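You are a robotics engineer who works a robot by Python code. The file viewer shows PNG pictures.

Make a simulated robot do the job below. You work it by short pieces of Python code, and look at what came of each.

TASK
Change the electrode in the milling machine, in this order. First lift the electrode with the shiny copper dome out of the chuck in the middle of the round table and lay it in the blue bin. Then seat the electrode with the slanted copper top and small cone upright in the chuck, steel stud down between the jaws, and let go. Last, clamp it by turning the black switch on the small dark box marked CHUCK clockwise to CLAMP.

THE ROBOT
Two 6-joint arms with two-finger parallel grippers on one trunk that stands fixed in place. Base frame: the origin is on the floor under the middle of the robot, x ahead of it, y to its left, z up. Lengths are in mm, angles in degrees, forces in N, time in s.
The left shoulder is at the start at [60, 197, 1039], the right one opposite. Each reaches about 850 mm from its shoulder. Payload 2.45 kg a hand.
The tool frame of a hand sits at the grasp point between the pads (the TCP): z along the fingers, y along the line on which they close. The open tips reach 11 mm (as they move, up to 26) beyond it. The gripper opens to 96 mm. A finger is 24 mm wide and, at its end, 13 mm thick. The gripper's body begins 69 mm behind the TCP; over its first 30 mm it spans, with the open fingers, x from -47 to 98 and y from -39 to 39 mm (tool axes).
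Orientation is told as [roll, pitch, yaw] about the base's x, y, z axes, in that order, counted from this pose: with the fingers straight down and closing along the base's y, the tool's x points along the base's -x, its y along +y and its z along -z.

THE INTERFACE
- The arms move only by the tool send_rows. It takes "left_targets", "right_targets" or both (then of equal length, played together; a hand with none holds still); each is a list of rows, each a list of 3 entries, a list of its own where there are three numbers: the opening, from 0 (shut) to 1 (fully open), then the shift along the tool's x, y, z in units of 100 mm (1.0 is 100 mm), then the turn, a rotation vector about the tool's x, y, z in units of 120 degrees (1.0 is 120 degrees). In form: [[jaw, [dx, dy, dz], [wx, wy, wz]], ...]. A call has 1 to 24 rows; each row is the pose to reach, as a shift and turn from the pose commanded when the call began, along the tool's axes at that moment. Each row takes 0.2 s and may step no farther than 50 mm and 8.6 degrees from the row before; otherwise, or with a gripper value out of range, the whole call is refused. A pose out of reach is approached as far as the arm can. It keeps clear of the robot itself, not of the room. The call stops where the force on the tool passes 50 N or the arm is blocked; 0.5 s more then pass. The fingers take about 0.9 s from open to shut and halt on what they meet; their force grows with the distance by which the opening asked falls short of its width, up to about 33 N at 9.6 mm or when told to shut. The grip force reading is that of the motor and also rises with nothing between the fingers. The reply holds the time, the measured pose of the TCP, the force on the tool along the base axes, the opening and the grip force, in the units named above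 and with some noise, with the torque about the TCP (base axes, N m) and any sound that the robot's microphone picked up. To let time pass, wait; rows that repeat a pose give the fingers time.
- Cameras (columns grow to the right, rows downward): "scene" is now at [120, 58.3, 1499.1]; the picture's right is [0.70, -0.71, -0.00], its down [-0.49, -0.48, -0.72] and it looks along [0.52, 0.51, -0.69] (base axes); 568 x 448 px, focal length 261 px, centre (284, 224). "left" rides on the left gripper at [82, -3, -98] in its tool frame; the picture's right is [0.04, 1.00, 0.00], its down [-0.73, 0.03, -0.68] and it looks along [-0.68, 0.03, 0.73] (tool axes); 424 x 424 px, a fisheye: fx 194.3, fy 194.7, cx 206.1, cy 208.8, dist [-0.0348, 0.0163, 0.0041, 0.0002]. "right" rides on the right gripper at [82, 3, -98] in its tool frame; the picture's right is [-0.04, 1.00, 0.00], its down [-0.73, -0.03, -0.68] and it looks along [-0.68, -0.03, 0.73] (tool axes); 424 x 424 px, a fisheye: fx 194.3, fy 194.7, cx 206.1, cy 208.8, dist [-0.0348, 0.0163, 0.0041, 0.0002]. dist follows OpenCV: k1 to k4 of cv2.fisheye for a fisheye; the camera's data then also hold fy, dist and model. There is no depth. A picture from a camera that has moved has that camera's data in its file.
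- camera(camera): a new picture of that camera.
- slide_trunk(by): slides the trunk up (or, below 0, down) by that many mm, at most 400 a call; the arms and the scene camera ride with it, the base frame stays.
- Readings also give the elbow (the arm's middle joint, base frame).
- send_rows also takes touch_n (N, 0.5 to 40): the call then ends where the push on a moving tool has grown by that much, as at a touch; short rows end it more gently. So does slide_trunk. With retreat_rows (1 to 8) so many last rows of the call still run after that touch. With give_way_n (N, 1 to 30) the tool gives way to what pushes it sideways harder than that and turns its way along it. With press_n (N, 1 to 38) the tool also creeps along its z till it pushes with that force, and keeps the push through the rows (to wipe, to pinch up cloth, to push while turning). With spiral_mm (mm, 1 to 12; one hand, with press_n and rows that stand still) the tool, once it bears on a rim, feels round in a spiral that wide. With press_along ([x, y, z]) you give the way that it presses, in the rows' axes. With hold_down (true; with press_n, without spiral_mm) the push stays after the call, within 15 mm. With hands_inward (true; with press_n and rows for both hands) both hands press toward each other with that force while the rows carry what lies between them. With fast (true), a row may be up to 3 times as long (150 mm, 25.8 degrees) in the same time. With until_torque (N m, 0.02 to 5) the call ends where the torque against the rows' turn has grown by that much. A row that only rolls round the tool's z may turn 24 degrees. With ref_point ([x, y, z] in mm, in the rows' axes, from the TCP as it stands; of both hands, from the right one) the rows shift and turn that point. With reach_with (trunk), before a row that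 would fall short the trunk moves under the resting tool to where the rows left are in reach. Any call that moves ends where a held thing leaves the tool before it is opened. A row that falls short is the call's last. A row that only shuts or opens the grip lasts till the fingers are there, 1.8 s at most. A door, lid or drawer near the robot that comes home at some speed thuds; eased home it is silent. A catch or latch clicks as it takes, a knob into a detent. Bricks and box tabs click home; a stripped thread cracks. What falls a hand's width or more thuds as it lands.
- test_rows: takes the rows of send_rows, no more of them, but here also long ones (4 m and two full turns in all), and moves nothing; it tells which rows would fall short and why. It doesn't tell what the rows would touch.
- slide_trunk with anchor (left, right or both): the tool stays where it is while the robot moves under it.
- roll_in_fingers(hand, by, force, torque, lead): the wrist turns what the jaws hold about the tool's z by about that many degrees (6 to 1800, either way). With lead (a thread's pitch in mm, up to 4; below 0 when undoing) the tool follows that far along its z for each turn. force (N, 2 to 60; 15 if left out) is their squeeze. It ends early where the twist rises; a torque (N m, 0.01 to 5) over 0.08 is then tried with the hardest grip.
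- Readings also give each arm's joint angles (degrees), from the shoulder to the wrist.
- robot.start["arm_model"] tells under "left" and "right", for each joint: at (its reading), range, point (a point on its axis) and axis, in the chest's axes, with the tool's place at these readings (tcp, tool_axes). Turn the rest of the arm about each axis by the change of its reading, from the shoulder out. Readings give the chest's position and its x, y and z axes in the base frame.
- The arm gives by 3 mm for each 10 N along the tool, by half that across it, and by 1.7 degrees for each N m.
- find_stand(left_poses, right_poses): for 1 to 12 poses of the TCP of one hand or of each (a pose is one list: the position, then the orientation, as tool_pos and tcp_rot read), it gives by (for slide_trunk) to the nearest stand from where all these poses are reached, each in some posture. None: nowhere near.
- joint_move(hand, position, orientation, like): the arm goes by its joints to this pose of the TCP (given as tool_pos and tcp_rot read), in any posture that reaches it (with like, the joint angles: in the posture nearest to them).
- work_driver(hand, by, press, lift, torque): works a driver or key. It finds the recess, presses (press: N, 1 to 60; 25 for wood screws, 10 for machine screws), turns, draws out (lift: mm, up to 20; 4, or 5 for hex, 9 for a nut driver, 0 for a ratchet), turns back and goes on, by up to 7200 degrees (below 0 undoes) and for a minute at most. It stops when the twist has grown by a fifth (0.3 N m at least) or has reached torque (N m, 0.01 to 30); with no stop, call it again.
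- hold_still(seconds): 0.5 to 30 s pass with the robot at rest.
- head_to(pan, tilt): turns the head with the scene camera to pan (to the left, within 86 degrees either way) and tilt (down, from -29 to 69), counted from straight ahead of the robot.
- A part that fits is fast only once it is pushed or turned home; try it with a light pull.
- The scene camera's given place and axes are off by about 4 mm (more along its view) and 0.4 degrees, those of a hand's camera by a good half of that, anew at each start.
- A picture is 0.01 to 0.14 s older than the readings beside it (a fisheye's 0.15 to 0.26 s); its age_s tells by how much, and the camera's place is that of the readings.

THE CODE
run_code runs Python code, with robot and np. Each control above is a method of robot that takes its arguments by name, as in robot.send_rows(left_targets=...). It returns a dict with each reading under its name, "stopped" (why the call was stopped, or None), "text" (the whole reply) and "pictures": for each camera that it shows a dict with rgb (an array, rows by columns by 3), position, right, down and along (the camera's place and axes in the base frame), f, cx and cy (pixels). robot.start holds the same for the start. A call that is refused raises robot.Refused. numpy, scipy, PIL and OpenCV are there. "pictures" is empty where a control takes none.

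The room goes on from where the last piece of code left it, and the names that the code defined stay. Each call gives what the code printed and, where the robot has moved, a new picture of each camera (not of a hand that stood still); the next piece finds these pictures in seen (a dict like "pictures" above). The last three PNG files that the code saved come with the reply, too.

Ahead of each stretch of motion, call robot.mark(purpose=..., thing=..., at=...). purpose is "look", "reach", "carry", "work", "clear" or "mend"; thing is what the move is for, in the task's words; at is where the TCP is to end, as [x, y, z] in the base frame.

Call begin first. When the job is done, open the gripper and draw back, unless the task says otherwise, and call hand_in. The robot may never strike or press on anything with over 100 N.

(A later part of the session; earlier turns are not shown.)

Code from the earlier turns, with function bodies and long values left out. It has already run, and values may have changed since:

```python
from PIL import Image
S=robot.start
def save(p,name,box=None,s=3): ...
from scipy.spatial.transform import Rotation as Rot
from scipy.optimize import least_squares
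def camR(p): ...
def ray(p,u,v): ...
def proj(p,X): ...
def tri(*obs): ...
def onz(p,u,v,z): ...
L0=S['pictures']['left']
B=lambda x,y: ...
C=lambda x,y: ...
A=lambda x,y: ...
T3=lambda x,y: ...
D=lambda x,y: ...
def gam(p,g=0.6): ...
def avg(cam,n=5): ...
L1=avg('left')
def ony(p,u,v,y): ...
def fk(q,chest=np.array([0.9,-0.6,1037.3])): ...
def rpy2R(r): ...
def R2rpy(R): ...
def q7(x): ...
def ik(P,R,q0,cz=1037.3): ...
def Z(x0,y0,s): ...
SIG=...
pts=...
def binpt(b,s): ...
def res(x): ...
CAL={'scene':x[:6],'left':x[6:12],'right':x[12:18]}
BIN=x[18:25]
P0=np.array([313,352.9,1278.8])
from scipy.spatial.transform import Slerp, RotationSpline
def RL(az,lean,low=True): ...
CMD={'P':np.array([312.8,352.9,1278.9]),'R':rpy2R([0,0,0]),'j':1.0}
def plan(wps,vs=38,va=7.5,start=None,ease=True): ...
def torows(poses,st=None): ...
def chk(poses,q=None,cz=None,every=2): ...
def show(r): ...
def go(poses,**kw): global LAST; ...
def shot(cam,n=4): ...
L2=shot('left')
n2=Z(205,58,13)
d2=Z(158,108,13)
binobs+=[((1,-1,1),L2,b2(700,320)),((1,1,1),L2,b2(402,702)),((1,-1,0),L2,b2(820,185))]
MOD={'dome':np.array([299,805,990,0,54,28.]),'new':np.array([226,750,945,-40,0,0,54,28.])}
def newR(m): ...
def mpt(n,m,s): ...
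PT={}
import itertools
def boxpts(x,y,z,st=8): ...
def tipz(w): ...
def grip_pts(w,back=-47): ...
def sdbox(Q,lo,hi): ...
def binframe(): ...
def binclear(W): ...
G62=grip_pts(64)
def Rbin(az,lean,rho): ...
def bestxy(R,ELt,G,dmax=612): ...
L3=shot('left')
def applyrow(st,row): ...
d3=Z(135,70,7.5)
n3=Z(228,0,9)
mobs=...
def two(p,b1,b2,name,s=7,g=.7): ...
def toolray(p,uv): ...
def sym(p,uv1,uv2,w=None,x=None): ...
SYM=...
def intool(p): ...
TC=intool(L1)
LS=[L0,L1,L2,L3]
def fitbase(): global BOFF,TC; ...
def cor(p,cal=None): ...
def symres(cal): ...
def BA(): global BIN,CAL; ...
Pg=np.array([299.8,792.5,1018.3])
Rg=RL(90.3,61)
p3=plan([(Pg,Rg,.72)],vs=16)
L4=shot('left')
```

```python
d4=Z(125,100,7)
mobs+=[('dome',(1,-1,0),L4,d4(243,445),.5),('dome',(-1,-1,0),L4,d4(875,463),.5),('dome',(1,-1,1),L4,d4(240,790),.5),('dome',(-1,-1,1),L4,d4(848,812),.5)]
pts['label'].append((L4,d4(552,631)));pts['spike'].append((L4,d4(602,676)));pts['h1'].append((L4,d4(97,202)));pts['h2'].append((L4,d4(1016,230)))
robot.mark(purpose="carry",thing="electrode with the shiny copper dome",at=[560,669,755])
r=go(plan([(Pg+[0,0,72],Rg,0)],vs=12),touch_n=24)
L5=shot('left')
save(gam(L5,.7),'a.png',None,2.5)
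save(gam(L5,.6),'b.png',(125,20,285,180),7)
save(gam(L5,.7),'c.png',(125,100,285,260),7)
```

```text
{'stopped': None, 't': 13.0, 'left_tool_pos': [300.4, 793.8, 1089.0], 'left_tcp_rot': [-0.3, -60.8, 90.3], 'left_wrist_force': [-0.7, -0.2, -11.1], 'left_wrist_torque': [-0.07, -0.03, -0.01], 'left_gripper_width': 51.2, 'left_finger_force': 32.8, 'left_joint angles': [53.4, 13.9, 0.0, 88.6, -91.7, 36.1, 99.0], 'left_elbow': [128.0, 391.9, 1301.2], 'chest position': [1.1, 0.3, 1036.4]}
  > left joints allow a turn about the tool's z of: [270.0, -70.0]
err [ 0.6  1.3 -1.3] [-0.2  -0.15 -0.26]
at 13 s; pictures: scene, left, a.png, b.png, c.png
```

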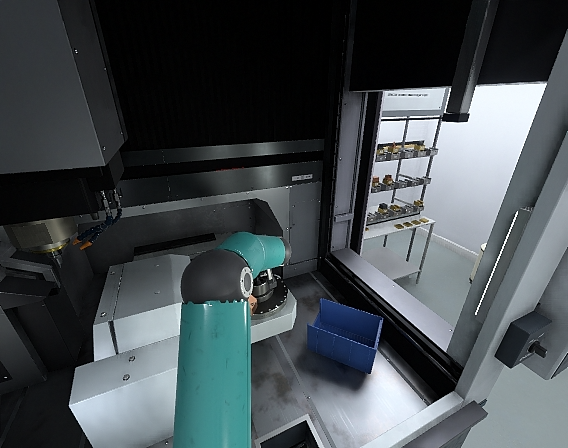

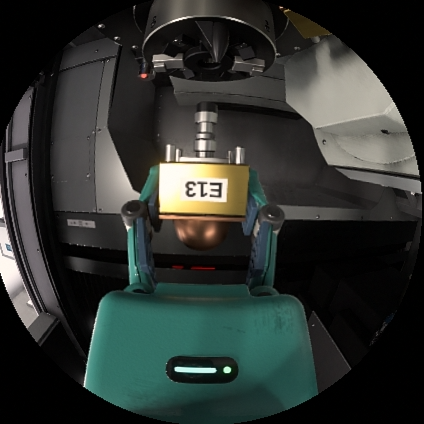

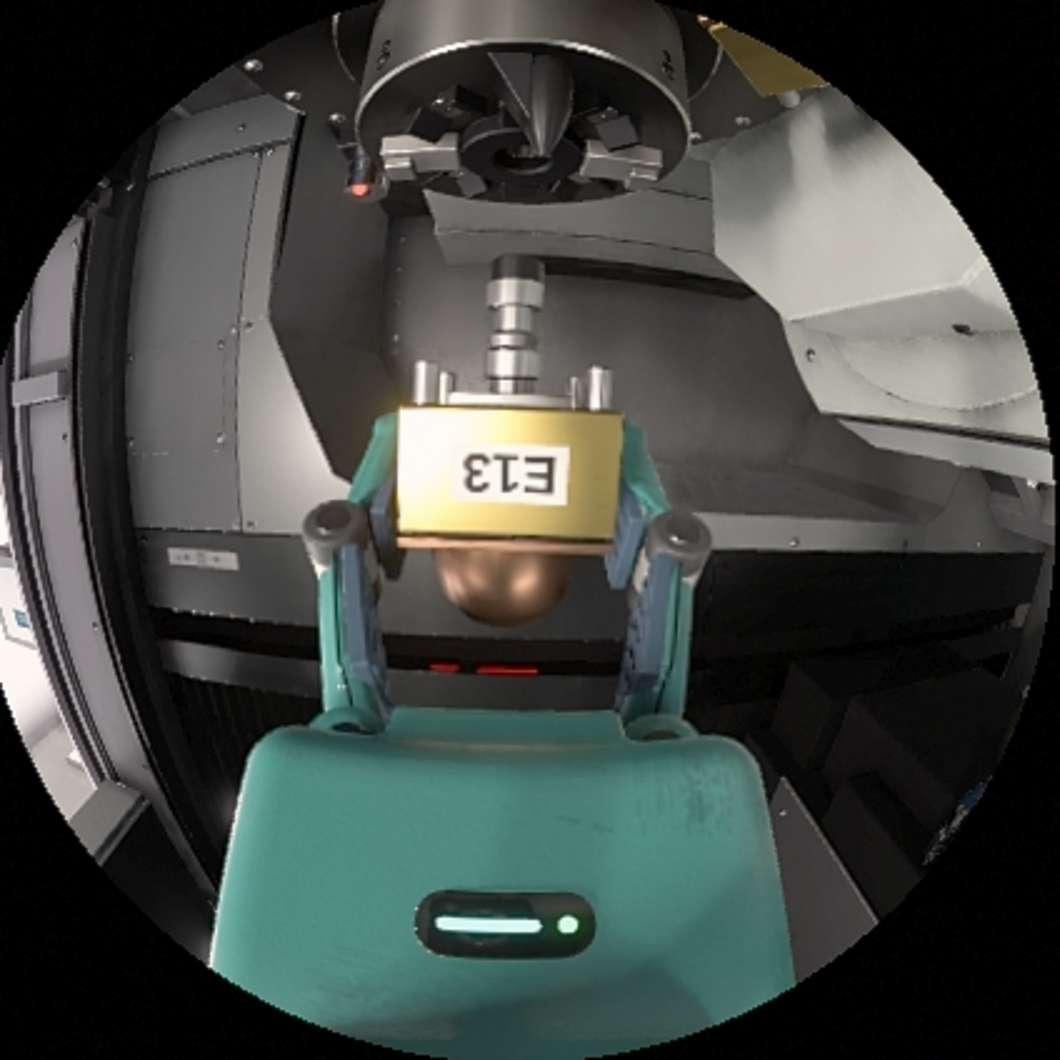

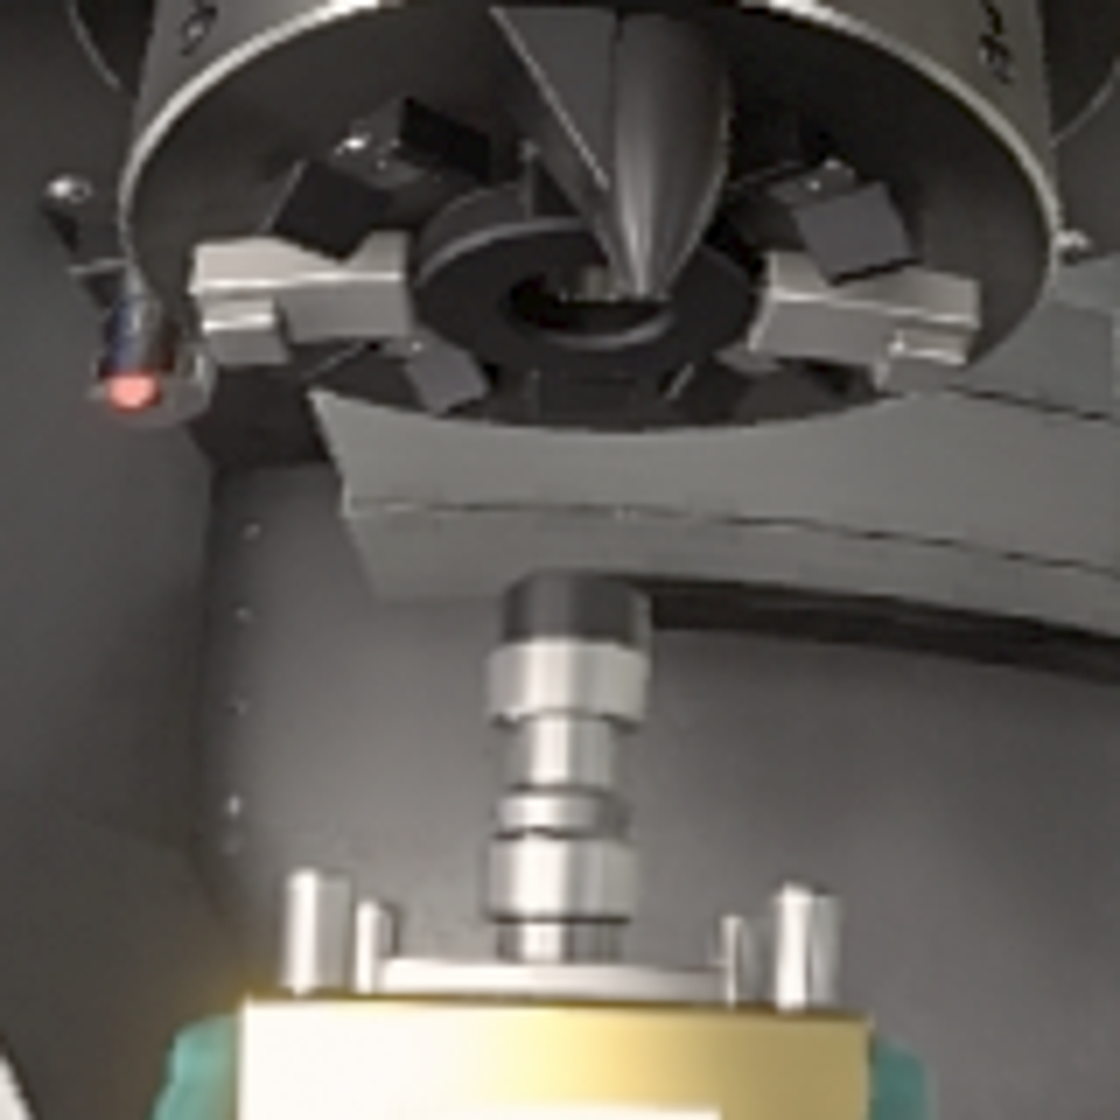

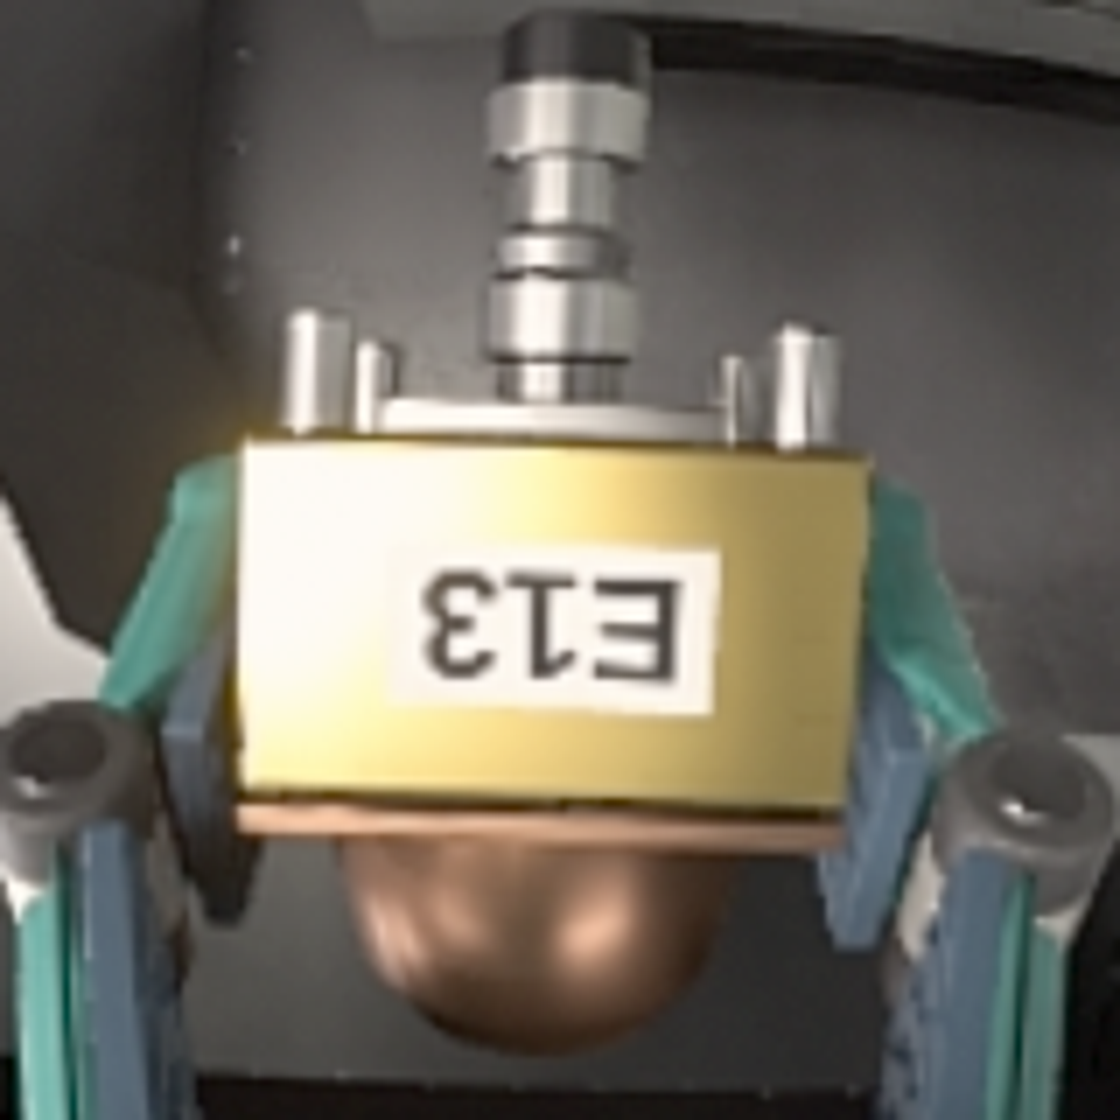

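```python
d5=Z(125,20,7)
pts['red'].append((L5,d5(131,391)));pts['h1'].append((L5,d5(197,30)));pts['h2'].append((L5,d5(995,55)))
LS+=[L4,L5];fitbase();BA()
dP=L5['P']-L4['P'];yc=MOD['dome'][1]+dP[1]
for n,uv in[('tipL',(503,590)),('tipR',(651,596)),('colL',(489,680)),('colR',(648,686)),('baseL',(486,880)),('baseR',(636,886))]: print(n,ony(cor(L5),*d5(*uv),yc)-dP)
for n,uv in[('holeL',(504,305)),('holeR',(676,310)),('hole far',(590,346)),('ringL',(410,305)),('ringR',(768,312)),('chuckL',(120,225)),('chuckR',(1062,240))]: print(n,ony(cor(L5),*d5(*uv),MOD['dome'][1]),onz(cor(L5),*d5(*uv),988))
print('max reach',max(np.linalg.norm(fk([0,0,0,e,0,0,0])[2][5]-fk([0,0,0,e,0,0,0])[2][1]) for e in range(2,30)),[round(np.linalg.norm(fk([0,0,0,e,0,0,0])[2][5]-fk([0,0,0,e,0,0,0])[2][1]),1) for e in (2,10,20,30,40)])
EL=np.vstack([boxpts((-25.5,25.5),(-25.5,25.5),(0,32)),boxpts((-16,16),(-16,16),(32,61)),boxpts((-8,8),(-8,8),(-44,0)),boxpts((-22,22),(-22,22),(-10,0))])
ELt=(EL+MOD['dome'][:3]-L4['P'])@L4['R']; com=(MOD['dome'][:3]+[0,0,25]-L4['P'])@L4['R']
for az in(132,126):
  for lean in (26,20):
    for rho in(21,24,27):
        R=Rbin(az,lean,rho); b,fl=bestxy(R,ELt,G62,608)
        if b[1] is not None: print(az,lean,rho,b[1].round(),'clr',round(b[0],1),np.round(b[2:]),'finger floor',round(fl,1),'drop',round(b[1][2]+(R@com)[2]-BIN[2]-4-26,1))
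```

```text
[ -1.33   0.85   0.36   0.06   0.03   0.06  81.77  -2.88 -97.91   0.14
   0.03  -0.07] 1.385957859827273
[[-1.65  0.47  6.32 -0.13 -0.31  0.12]
 [ 2.27 -1.66 -0.73 -0.18 -0.01 -0.04]
 [-0.19  0.5   1.65 -0.17 -0.53  0.12]] 
bin [572.85 636.08 705.71 129.78 231.6  150.74 116.01] {'dome': array([299.78, 799.53, 993.95,   0.34,  50.76,  28.45]), 'new': array([223.6 , 745.67, 950.  , -39.24,  -0.38,  -0.64,  50.76,  28.29])} 0.73816015876377
red [380.13 893.52 950.63]; label [ 299.91  773.79 1008.4 ]; b1 [283.83 697.68 922.35]; b2 [310.95 697.3  921.32]; cr [188.23 679.09 895.18]; cr2 [382.27 675.97 830.43]; bx1 [ 775.29  260.62 1048.14]; bx2 [766.76 257.84 939.63]; cu1 [252.12 689.93 954.76]; cu2 [279.43 720.72 956.15]; cu3 [251.86 691.97 924.51]; cu4 [278.58 725.92 922.88]; conetip [267.9  693.56 973.16]; spike [ 296.38  761.44 1009.57]; h1 [335.   764.64 975.42]; h2 [267.32 763.35 975.35]; [(('h2', 'left'), array([-2.7 , -0.88]))]
tipL [307.13 799.53 951.89]
tipR [292.54 799.53 951.89]
colL [308.07 799.53 961.58]
colR [292.54 799.53 961.57]
baseL [307.54 799.53 981.96]
baseR [293.   799.53 982.01]
holeL [309.22 799.53 988.32] [309.25 800.08 988.  ]
holeR [291.47 799.53 987.97] [291.47 799.48 988.  ]
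hole far [300.18 799.53 993.32] [300.04 809.5  988.  ]
ringL [318.96 799.53 988.3 ] [319.02 800.05 988.  ]
ringR [281.85 799.53 987.13] [282.08 798.03 988.  ]
chuckL [352.16 799.53 974.16] [344.43 779.14 988.  ]
chuckR [248.25 799.53 970.07] [258.53 774.26 988.  ]
max reach 624.1156175830415 [np.float64(621.2), np.float64(623.9), np.float64(623.0), np.float64(617.4), np.float64(607.2)]
132 26 21 [546. 666. 750.] clr 0.9 [607.  40.  -2. 936.] finger floor 2.3 drop 8.2
132 26 24 [558. 663. 751.] clr 3.4 [607.  30.   6. 932.] finger floor 1.2 drop 8.9
132 26 27 [564. 668. 751.] clr 5.7 [605.  30.  14. 928.] finger floor 0.0 drop 9.5
132 20 21 [555. 660. 752.] clr 5.1 [607.  30.   2. 946.] finger floor 4.7 drop 10.3
132 20 24 [563. 667. 753.] clr 8.8 [607.  30.  12. 943.] finger floor 3.5 drop 11.0
132 20 27 [564. 668. 753.] clr 6.6 [599.  30.  14. 938.] finger floor 2.3 drop 11.5
126 26 21 [560. 664. 750.] clr 3.8 [608.  30.   8. 936.] finger floor 2.3 drop 8.2
126 26 24 [564. 668. 751.] clr 5.2 [604.  30.  14. 932.] finger floor 1.2 drop 8.9
126 26 27 [567. 671. 751.] clr 2.9 [598.  30.  18. 928.] finger floor 0.0 drop 9.5
126 20 21 [561. 666. 752.] clr 7.1 [606.  30.  10. 946.] finger floor 4.7 drop 10.3
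126 20 24 [564. 668. 753.] clr 6.2 [600.  30.  14. 943.] finger floor 3.5 drop 11.0
126 20 27 [566. 669. 753.] clr 3.8 [592.  30.  16. 938.] finger floor 2.3 drop 11.5
at 13 s; pictures: none, as the robot has not moved
```

```python
def sdcyl(W,c,r,z0,z1):
    d=np.c_[np.hypot(W[:,0]-c[0],W[:,1]-c[1])-r,np.maximum(z0-W[:,2],W[:,2]-z1)]; return np.linalg.norm(np.maximum(d,0),axis=1)+np.minimum(d.max(1),0)
CH=np.array([300.2,799.6])
def envclear(W,new=True):
    d={'chuck':min(sdcyl(W,CH,50,920,981).min(),sdcyl(W,CH,42,920,994).min(),sdcyl(W,CH,59,920,945).min(),sdcyl(W,(297,761),7,980,1010).min()),'table':sdcyl(W,CH,112,890,923).min(),'cradle':min(sdbox(W,(140,672,825),(435,930,897)).min(),sdbox(W,(-100,672,825),(188,930,1040)).min()),'probe':sdcyl(W,(380,894),15,890,955).min(),'bin':binclear(W),'sill':sdbox(W,(-400,270,0),(900,335,770)).min(),'post':sdbox(W,(735,290,0),(900,360,2000)).min()}
    if new: d['new']=sdbox((W-MOD['new'][:3])@newR(MOD['new']),(-26,-26,-10),(26,26,70)).min()
    k=min(d,key=d.get); return k,round(d[k],1)
Rb=Rbin(129,20,23);Pb=np.array([562,667,753.])
sl=Slerp([0,1],Rot.from_matrix([CMD['R'],Rb]))
print(np.degrees(Rot.from_matrix(Rb@CMD['R'].T).as_rotvec()))
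p5=plan([([420,700,1075],sl(.5).as_matrix(),0),([527,638,915],Rb,0)],va=8.2)
p6=plan([([552,659,815],Rb,0),(Pb,Rb,0)],vs=20,start=dict(P=p5[-1][0],R=Rb,j=0))
chk(p5+p6)
GE=np.vstack([grip_pts(51),ELt])
print([envclear(GE@R.T+P) for P,R,j in p5+p6],len(p5))
print(robot.test_rows(left_targets=torows((p5+p6)[1::2]+p6[-1:]))['text'])
```

```text
[-10.48  95.64 -97.09]
0 [ 307.  786. 1090.] [ 52.  14.  89. -92.  36.  96.] 0.0 elb [ 130.  390. 1304.]
2 [ 337.  762. 1089.] [ 49.  13.  91. -90.  35.  80.] 0.0 elb [ 131.  382. 1310.]
4 [ 365.  739. 1086.] [ 46.  12.  92. -85.  34.  61.] 0.0 elb [ 134.  378. 1312.]
6 [ 393.  719. 1081.] [ 43.  13.  90. -77.  34.  40.] 0.0 elb [ 141.  376. 1311.]
8 [ 420.  700. 1075.] [ 40.  15.  87. -68.  37.  17.] 0.0 elb [ 153.  377. 1307.]
10 [ 446.  683. 1059.] [ 37.  18.  83. -61.  40.  -4.] 0.0 elb [ 171.  381. 1297.]
12 [ 472.  667. 1026.] [ 35.  24.  79. -56.  43. -21.] 0.0 elb [ 196.  388. 1279.]
14 [497. 653. 981.] [ 34.  31.  74. -54.  46. -36.] 0.0 elb [ 228.  395. 1252.]
16 [521. 641. 929.] [ 33.  40.  66. -52.  50. -51.] 0.0 elb [ 263.  400. 1214.]
18 [530. 640. 906.] [ 33.  44.  63. -51.  50. -54.] 0.0 elb [ 276.  402. 1195.]
20 [539. 649. 871.] [ 34.  49.  58. -52.  49. -54.] 0.0 elb [ 289.  408. 1166.]
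22 [548. 656. 835.] [ 35.  55.  53. -52.  48. -55.] 0.0 elb [ 301.  412. 1133.]
24 [555. 661. 799.] [ 36.  61.  47. -52.  47. -56.] 0.0 elb [ 311.  413. 1098.]
26 [561. 666. 762.] [ 37.  68.  38. -50.  47. -58.] 0.0 elb [ 319.  411. 1057.]
27 [562. 667. 753.] [ 37.  70.  36. -50.  48. -59.] 0.0 elb [ 321.  410. 1045.]
[('chuck', np.float64(20.7)), ('chuck', np.float64(14.7)), ('chuck', np.float64(16.1)), ('chuck', np.float64(23.2)), ('chuck', np.float64(32.7)), ('chuck', np.float64(39.6)), ('chuck', np.float64(48.9)), ('chuck', np.float64(59.1)), ('chuck', np.float64(70.0)), ('chuck', np.float64(79.4)), ('chuck', np.float64(87.3)), ('table', np.float64(82.6)), ('table', np.float64(76.8)), ('cradle', np.float64(68.3)), ('cradle', np.float64(51.6)), ('cradle', np.float64(41.3)), ('cradle', np.float64(42.4)), ('cradle', np.float64(46.6)), ('bin', np.float64(48.7)), ('bin', np.float64(36.1)), ('bin', np.float64(30.1)), ('bin', np.float64(24.9)), ('bin', np.float64(21.1)), ('bin', np.float64(18.8)), ('bin', np.float64(15.4)), ('bin', np.float64(12.7)), ('bin', np.float64(11.5)), ('bin', np.float64(9.4))] 18
every row is in reach
at 13 s; pictures: scene
```

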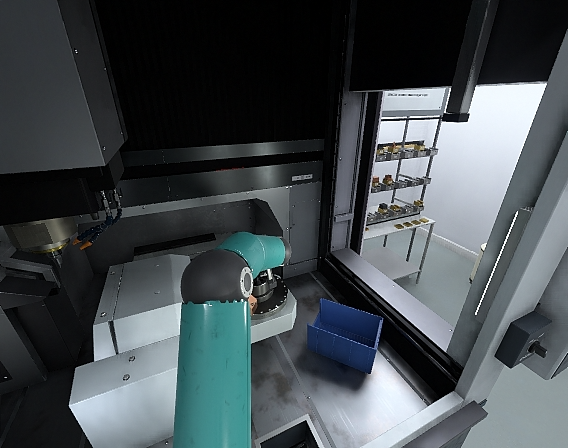

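```python
p5=plan([([415,720,1100],sl(.45).as_matrix(),0),([531,641,900],Rb,0)],va=8.2)
print(min(envclear(GE@R.T+P)[1] for P,R,j in p5)); chk(p5,every=4)
robot.mark(purpose="carry",thing="electrode with the shiny copper dome",at=Pb.tolist())
r=go(p5)
L6=shot('left');sc6=shot('scene')
from PIL import ImageDraw
def over(p,name,box,s,lines=(),dots=(),g=.7):
    im=Image.fromarray(gam(p,g)['rgb']); box=box or (0,0,im.width,im.height); im=im.crop(box); im=im.resize((int(im.width*s),int(im.height*s)),Image.BICUBIC); d=ImageDraw.Draw(im); c=cor(p)
    f=lambda X:(proj(c,X)+.5-box[:2])*s
    for a,b in lines: d.line([tuple(v) for v in f(np.linspace(a,b,12))],fill=(255,0,0),width=1)
    if len(dots):
        for u,v in f(np.array(dots)): d.ellipse((u-1.5,v-1.5,u+1.5,v+1.5),fill=(0,255,0))
    im.save(name)
def edges(fn):
    cs=list(itertools.product((-1,1),(-1,1),(0,1))); return [(fn(a),fn(b)) for a,b in itertools.combinations(cs,2) if sum(i!=j for i,j in zip(a,b))==1]
over(L6,'a.png',None,3,edges(lambda s:binpt(BIN,s)))
over(sc6,'b.png',(220,230,400,390),6,edges(lambda s:binpt(BIN,s)))
```

```text
21.3
0 [ 308.  788. 1092.] [ 52.  14.  89. -91.  36.  95.] 0.0 elb [ 130.  391. 1304.]
4 [ 370.  749. 1099.] [ 46.  13.  87. -80.  35.  55.] 0.0 elb [ 137.  380. 1309.]
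8 [ 427.  712. 1098.] [ 40.  16.  80. -61.  39.   9.] 0.0 elb [ 158.  380. 1303.]
12 [ 478.  678. 1035.] [ 36.  25.  74. -53.  45. -25.] 0.0 elb [ 202.  391. 1273.]
16 [525. 645. 917.] [ 33.  42.  65. -52.  49. -51.] 0.0 elb [ 269.  403. 1204.]
17 [531. 641. 900.] [ 33.  44.  63. -52.  50. -54.] 0.0 elb [ 278.  403. 1191.]
{'stopped': None, 't': 17.2, 'left_tool_pos': [529.4, 639.9, 899.3], 'left_tcp_rot': [24.5, 18.2, -42.7], 'left_wrist_force': [-0.8, -0.2, -10.3], 'left_wrist_torque': [-0.05, -0.04, -0.01], 'left_gripper_width': 51.2, 'left_finger_force': 32.7, 'left_joint angles': [32.9, 43.4, 0.0, 64.5, -52.5, 49.4, -52.9], 'left_elbow': [276.5, 402.7, 1193.9], 'chest position': [1.5, 0.2, 1036.4]}
  > left joints allow a turn about the tool's z of: [120.0, -220.0]
err [-1.6 -1.1 -0.7] [ 0.03 -0.23  0.15]
at 17 s; pictures: scene, left, a.png, b.png
```

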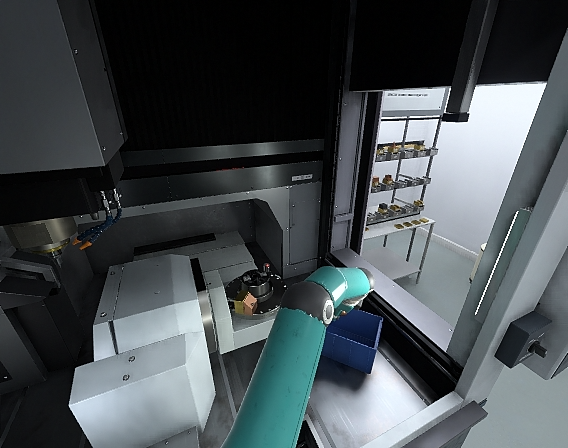

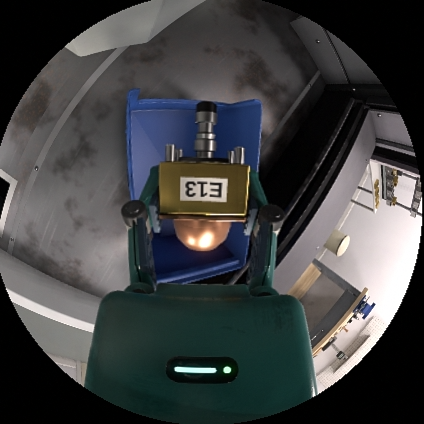

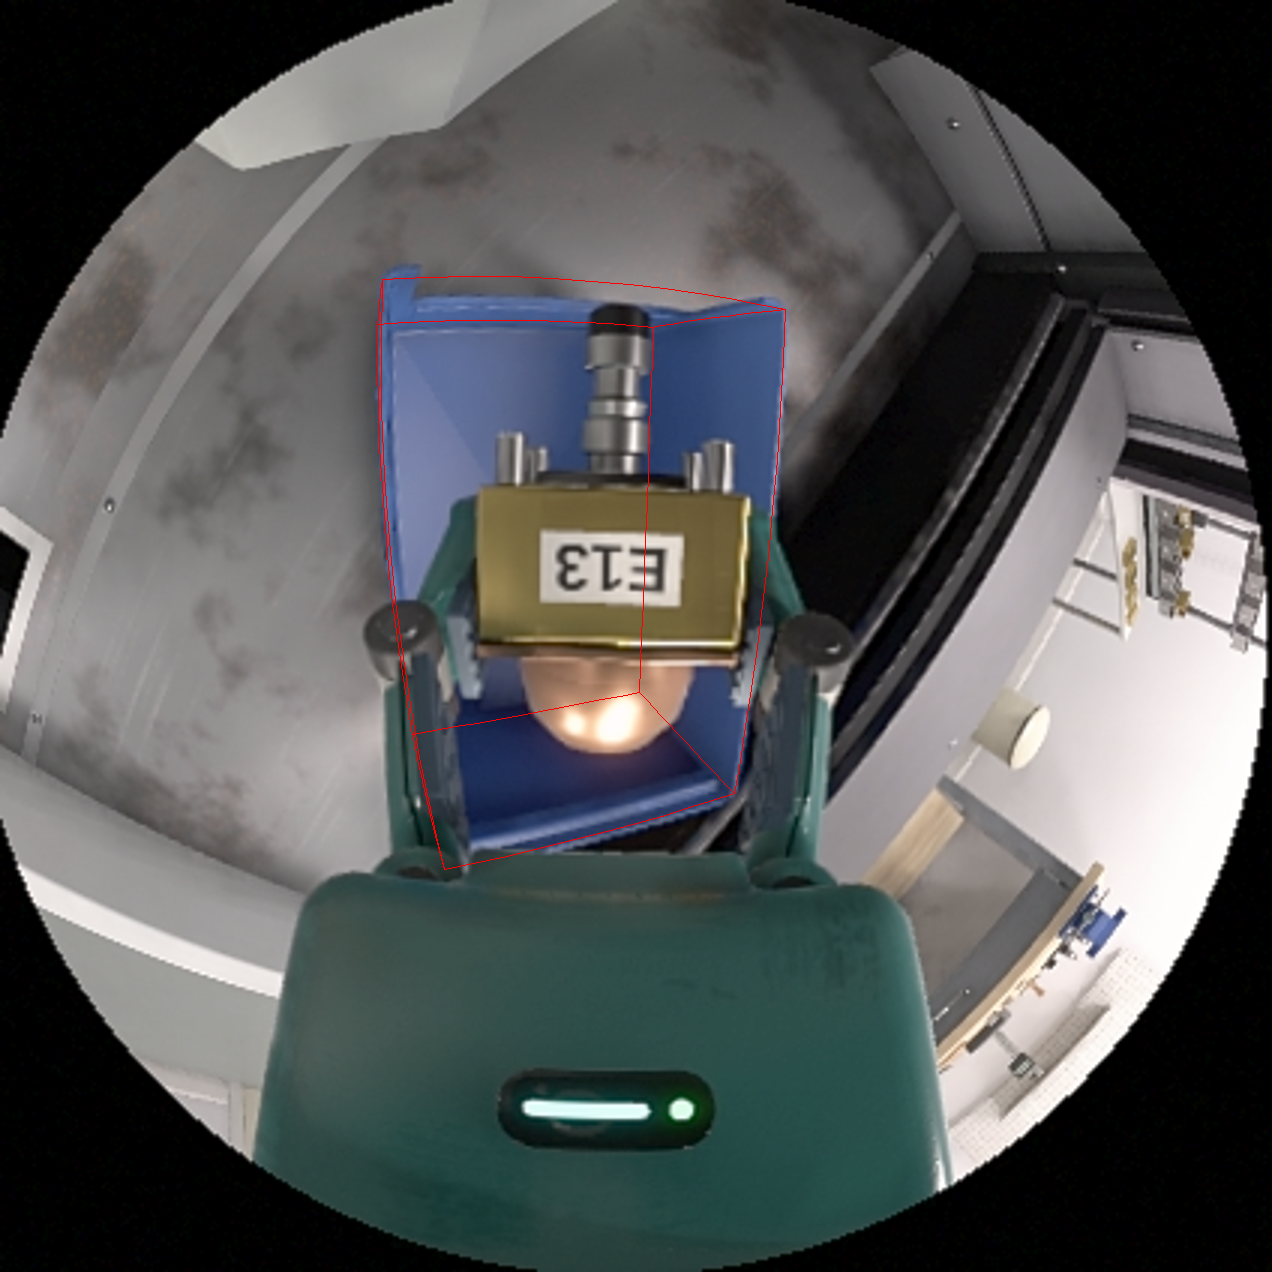

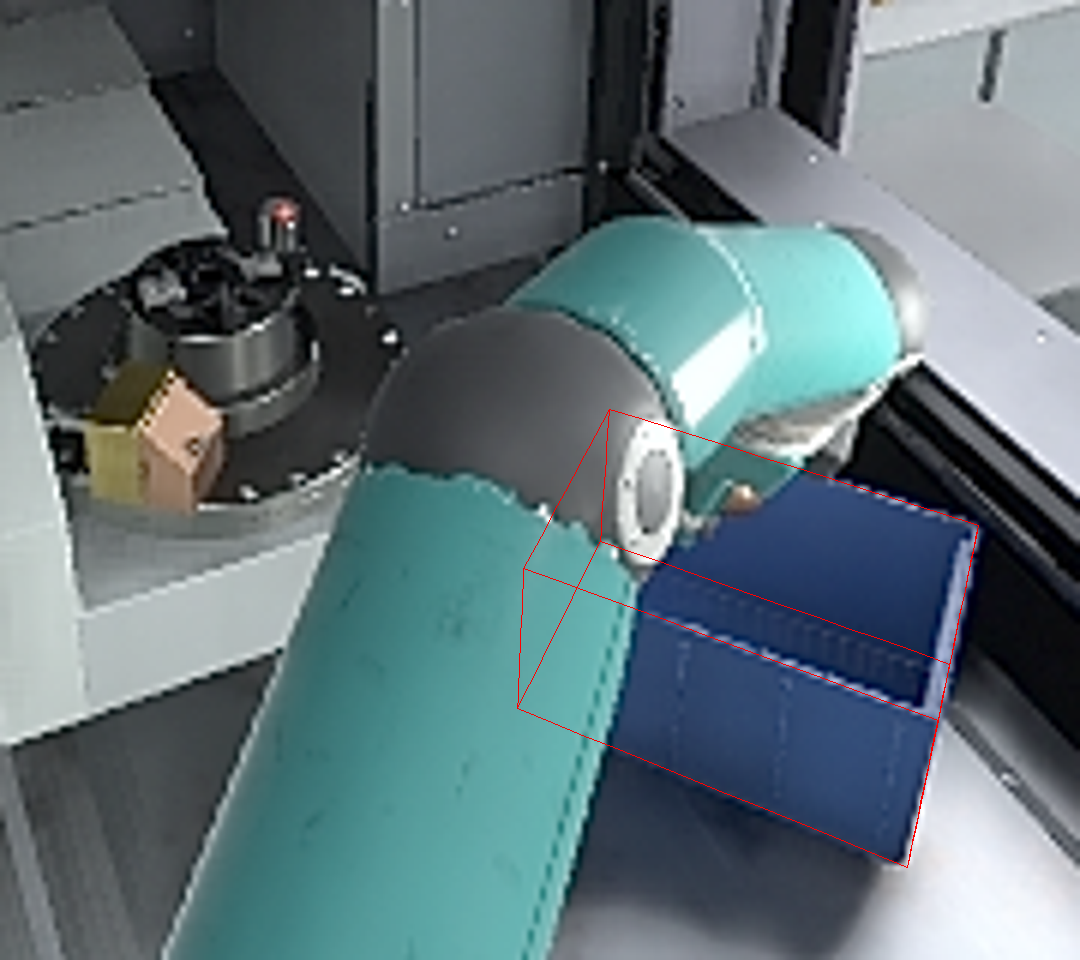

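```python
Pb1=np.array([560.5,665.5,769.])
p6=plan([([551,658,820],Rb,0),(Pb1,Rb,0)],vs=24)
print([envclear(GE@R.T+P)[1] for P,R,j in p6])
r=go(p6)
if not r['stopped'] and abs(r['left_wrist_force'][2]+10.5)<3:
    r=go(plan([([562.5,667.2,744],Rb,0)],vs=3,ease=False),touch_n=5)
L7=shot('left')
over(L7,'a.png',None,2.5,edges(lambda s:binpt(BIN,s)))
```

```text
[np.float64(36.0), np.float64(29.2), np.float64(22.1), np.float64(19.5), np.float64(16.3), np.float64(12.9), np.float64(13.0)]
{'stopped': None, 't': 20.0, 'left_tool_pos': [560.2, 664.3, 769.7], 'left_tcp_rot': [24.3, 18.3, -42.9], 'left_wrist_force': [-1.4, 0.6, -11.4], 'left_wrist_torque': [-0.04, 0.07, 0.03], 'left_gripper_width': 51.2, 'left_finger_force': 32.9, 'left_joint angles': [36.7, 66.0, 0.0, 41.6, -51.2, 46.9, -56.5], 'left_elbow': [318.3, 414.1, 1070.8], 'chest position': [1.1, 1.1, 1036.6]}
  > left joints allow a turn about the tool's z of: [110.0, -230.0]
err [-0.3 -1.2  0.7] [-0.04 -0.03  0.01]
{'stopped': "stopped in row 9 (left hand): the force on the tool changed by as much as was asked; the commanded pose now lies on the row's line, as far along as the tool got", 't': 22.6, 'left_tool_pos': [561.2, 666.3, 747.6], 'left_tcp_rot': [24.3, 18.4, -42.9], 'left_wrist_force': [-1.2, 0.6, -8.1], 'left_wrist_torque': [-0.01, 0.07, -0.05], 'left_gripper_width': 51.2, 'left_finger_force': 32.8, 'left_joint angles': [37.3, 70.1, 0.0, 36.8, -50.7, 46.9, -57.7], 'left_elbow': [319.9, 410.2, 1046.2], 'chest position': [1.0, 1.0, 1036.6]}
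  > left joints allow a turn about the tool's z of: [110.0, -230.0]
  > stopped in row 9 (left hand): the force on the tool changed by as much as was asked; the commanded pose now lies on the row's line, as far along as the tool got
err [0. 0. 0.] [0. 0. 0.]
at 23 s; pictures: scene, left, a.png
```

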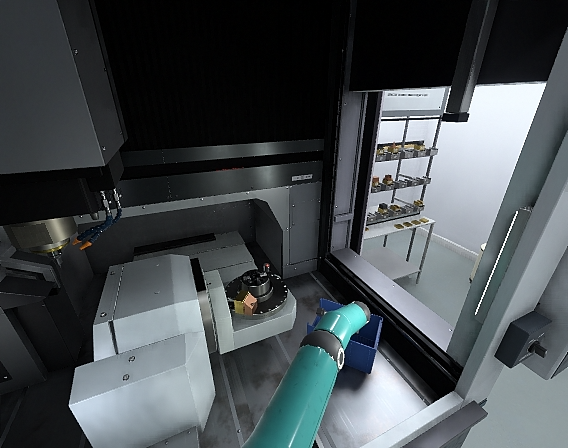

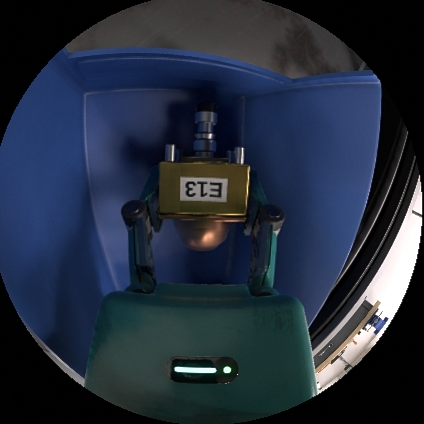

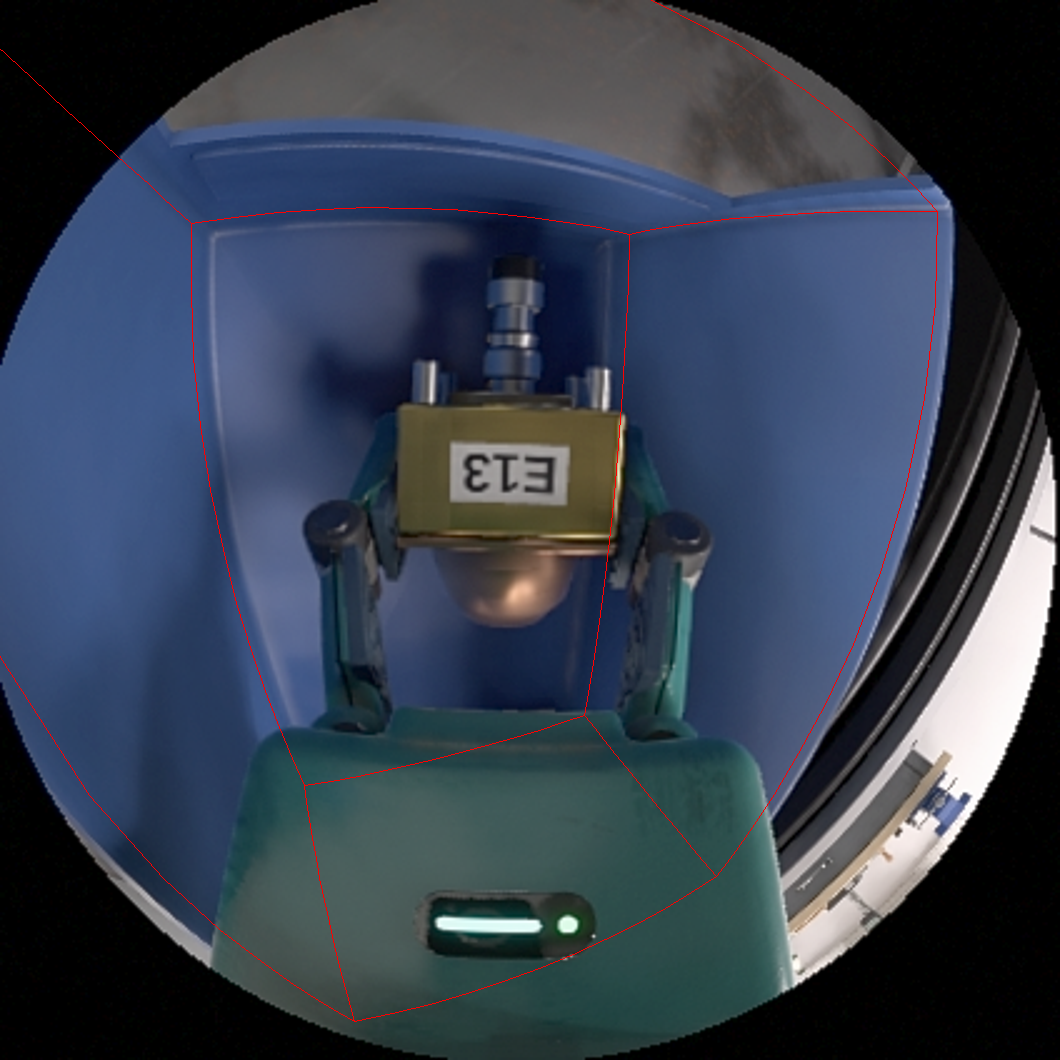

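```python
CMD.update(P=np.array([562.2,666.95,747.7]),R=Rb)
def circfit(obs,x0,fixc=False):
    th=np.linspace(0,2*np.pi,1500)
    def f(x):
        X=np.c_[x[0]+x[3]*np.cos(th),x[1]+x[3]*np.sin(th),np.full(len(th),x[2])]; o=[]
        for p,uvs in obs:
            U=proj(cor(p),X)
            for uv in uvs:
                i=np.argmin(np.linalg.norm(U[:-1]-uv,axis=1)); t=U[i+1]-U[i]; t/=np.linalg.norm(t); e=np.array(uv)-U[i]; o.append(t[0]*e[1]-t[1]*e[0])
        return np.r_[o,(x[:2]-CH)*(3 if fixc else .2)]
    s=least_squares(f,x0); return s.x,np.abs(s.fun).max()
k2=Z(120,90,6.5)
print('flange',circfit([(L2,[k2(325,190),k2(350,140),k2(410,90),k2(480,66),k2(540,62),k2(620,72)]),(L3,[A(366,180),A(400,147),A(470,127),A(520,127),A(580,137)]),(L4,[A(303,190),A(340,150),A(410,123),A(480,119),A(590,128),A(660,155)])],[300,800,940,58]))
print('body top',circfit([(L2,[d2(280,290),d2(400,225),d2(460,207),d2(600,197),d2(740,207),d2(870,262),d2(985,385)]),(L3,[d3(170,305),d3(270,270),d3(480,252),d3(700,274),d3(820,310)]),(L5,[d5(128,190),d5(200,85),d5(350,8),d5(850,8),d5(1000,105),d5(1055,220)])],[300,800,981,49]))
NR=newR(MOD['new']);N0=MOD['new'][:3]
for k in('cu1','cu2','cu3','cu4','conetip'): print(k,(PT[k]-N0)@NR)
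print('slant low',[(tri((cor(L2),*n2(*a)),(cor(L3),*n3(*b)))[0]-N0)@NR for a,b in[((693,540),(850,770)),((372,727),(325,820))]])
print('chuck',(np.r_[CH,950]-N0)@NR)
def circ(c,r,z,n=90): 
    th=np.linspace(0,2*np.pi,n); return np.c_[c[0]+r*np.cos(th),c[1]+r*np.sin(th),np.full(n,z)]
def wedge(hw=21,s0=31.5,s1=57,hl=-21,ht=7,hs=21,sl_=33):
    pr=[(hl,s0),(hl,s1),(ht,s1),(hs,sl_),(hs,s0)];E=[]
    for i,(h,s) in enumerate(pr):
        h2,s2=pr[(i+1)%5]; E+=[((h,-hw,s),(h,hw,s)),((h,hw,s),(h2,hw,s2)),((h,-hw,s),(h2,-hw,s2))]
    return [(N0+NR@a,N0+NR@b) for a,b in E]
EN=edges(lambda s:mpt('new',MOD['new'],s))+wedge()
over(L3,'a.png',(228,0,348,120),9,EN);over(L2,'b.png',(205,58,285,138),13,EN);over(L4,'c.png',(250,0,424,174),6,EN)
```

```text
flange (array([303.69, 797.04, 941.14,  54.95]), np.float64(1.4406671004237277))
body top (array([300.08, 796.84, 983.81,  47.25]), np.float64(1.5946216626622367))
cu1 [ 4.86 25.19 57.32]
cu2 [  6.72 -15.91  58.99]
cu3 [-25.38  23.44  56.02]
cu4 [-26.54 -19.77  55.26]
conetip [23.46 12.6  67.12]
slant low [array([23.93, 23.15, 30.95]), array([ 23.51, -18.77,  31.97])]
chuck [  1.17 -90.21  25.22]
at 23 s; pictures: a.png, b.png, c.png
```

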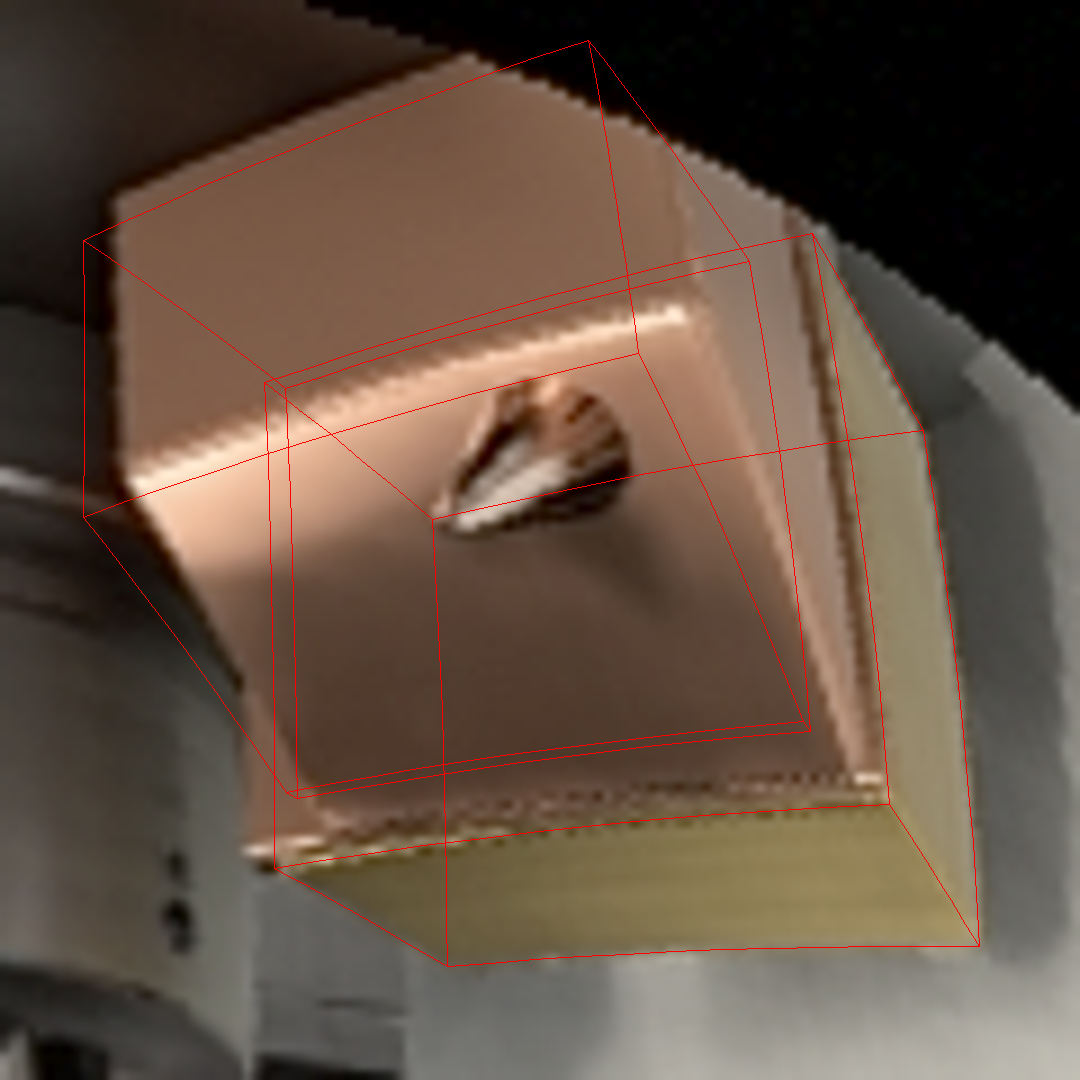

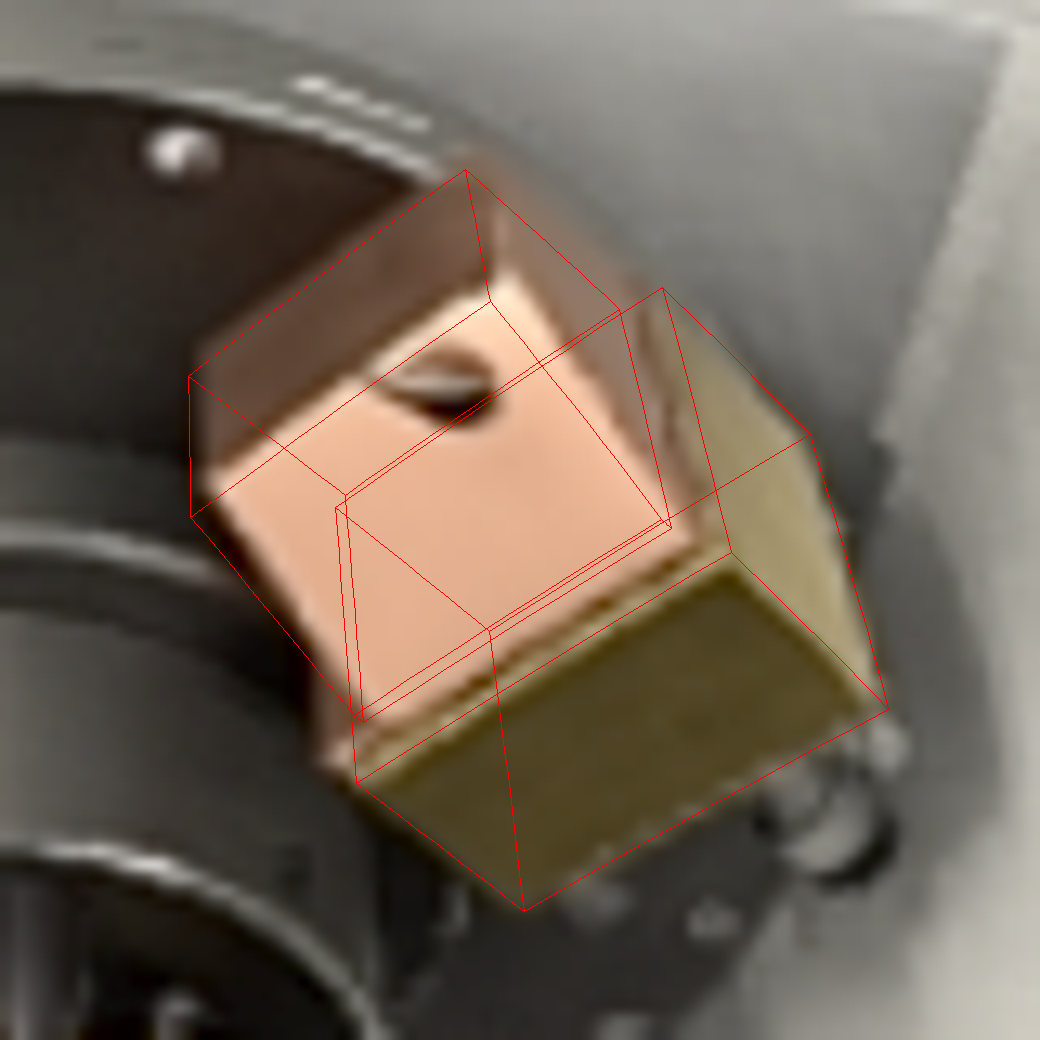

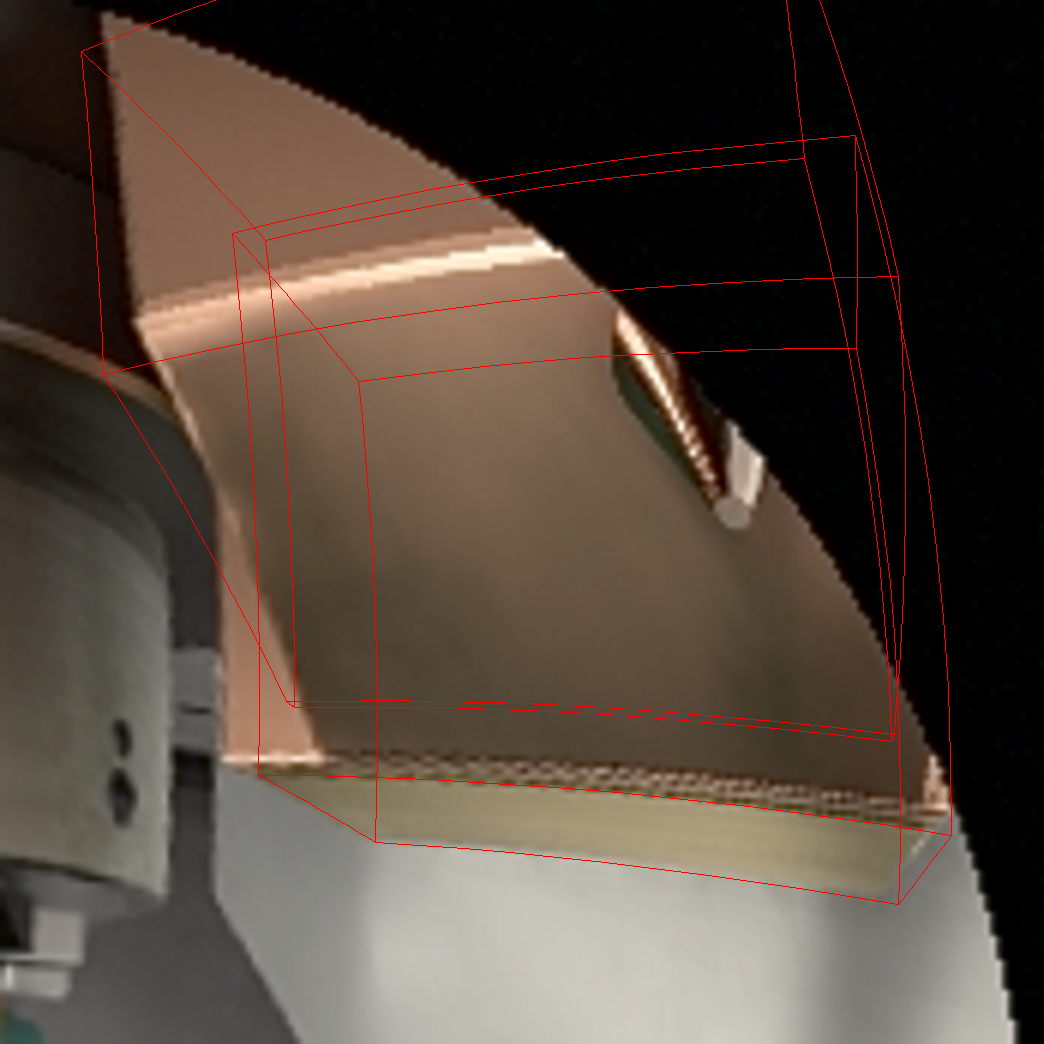

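```python
Rn=RL(140.8,25,False)
Pn=N0+NR@np.array([11.8,2.8,54.6]); Pn0=Pn-55*Rn[:,2]
print(Pn,Pn0)
P_=CMD['P'].copy()
popen=[(P_,Rb,.60),(P_,Rb,.67),(P_,Rb,.74)]
st=dict(P=P_,R=Rb,j=.74)
sl=Slerp([0,1],Rot.from_matrix([Rb,Rn]))
p7=plan([([559,664.5,775],Rb,.74),([540,650,870],Rb,.74)],vs=24,start=st)
p8=plan([([450,660,975],sl(.4).as_matrix(),.68),(Pn0,Rn,.58)],start=dict(P=p7[-1][0],R=Rb,j=.74))
print([envclear(grip_pts(96*j)@R.T+P) for P,R,j in popen+p7+p8])
chk(p7+p8)
```

```text
[264.26 709.02 961.47] [ 282.27  694.33 1011.32]
[('bin', np.float64(7.5)), ('bin', np.float64(7.5)), ('bin', np.float64(6.8)), ('bin', np.float64(8.1)), ('bin', np.float64(11.5)), ('bin', np.float64(12.0)), ('bin', np.float64(9.6)), ('bin', np.float64(12.6)), ('bin', np.float64(20.0)), ('bin', np.float64(21.0)), ('bin', np.float64(28.4)), ('cradle', np.float64(48.6)), ('cradle', np.float64(38.8)), ('cradle', np.float64(51.0)), ('cradle', np.float64(63.3)), ('table', np.float64(66.2)), ('table', np.float64(63.9)), ('new', np.float64(37.2)), ('new', np.float64(19.6)), ('new', np.float64(14.5))]
0 [561. 666. 758.] [ 37.  69.  37. -50.  47. -58.] 0.0 elb [ 320.  411. 1052.]
2 [555. 662. 799.] [ 36.  61.  46. -51.  47. -56.] 0.0 elb [ 311.  413. 1097.]
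4 [547. 656. 840.] [ 35.  54.  53. -52.  48. -55.] 0.0 elb [ 300.  411. 1137.]
6 [540. 650. 870.] [ 34.  49.  58. -52.  49. -55.] 0.0 elb [ 290.  408. 1164.]
8 [513. 652. 916.] [ 34.  44.  59. -48.  55. -60.] 0.0 elb [ 273.  407. 1193.]
10 [465. 658. 966.] [ 36.  37.  61. -44.  63. -65.] 0.0 elb [ 246.  406. 1225.]
12 [401. 668. 993.] [ 39.  31.  64. -41.  70. -71.] 0.0 elb [ 217.  410. 1246.]
14 [ 334.  682. 1008.] [ 45.  27.  66. -40.  74. -76.] 0.0 elb [ 190.  415. 1259.]
16 [ 282.  694. 1011.] [ 50.  25.  67. -39.  76. -80.] 0.0 elb [ 171.  420. 1264.]
at 23 s; pictures: none, as the robot has not moved
```

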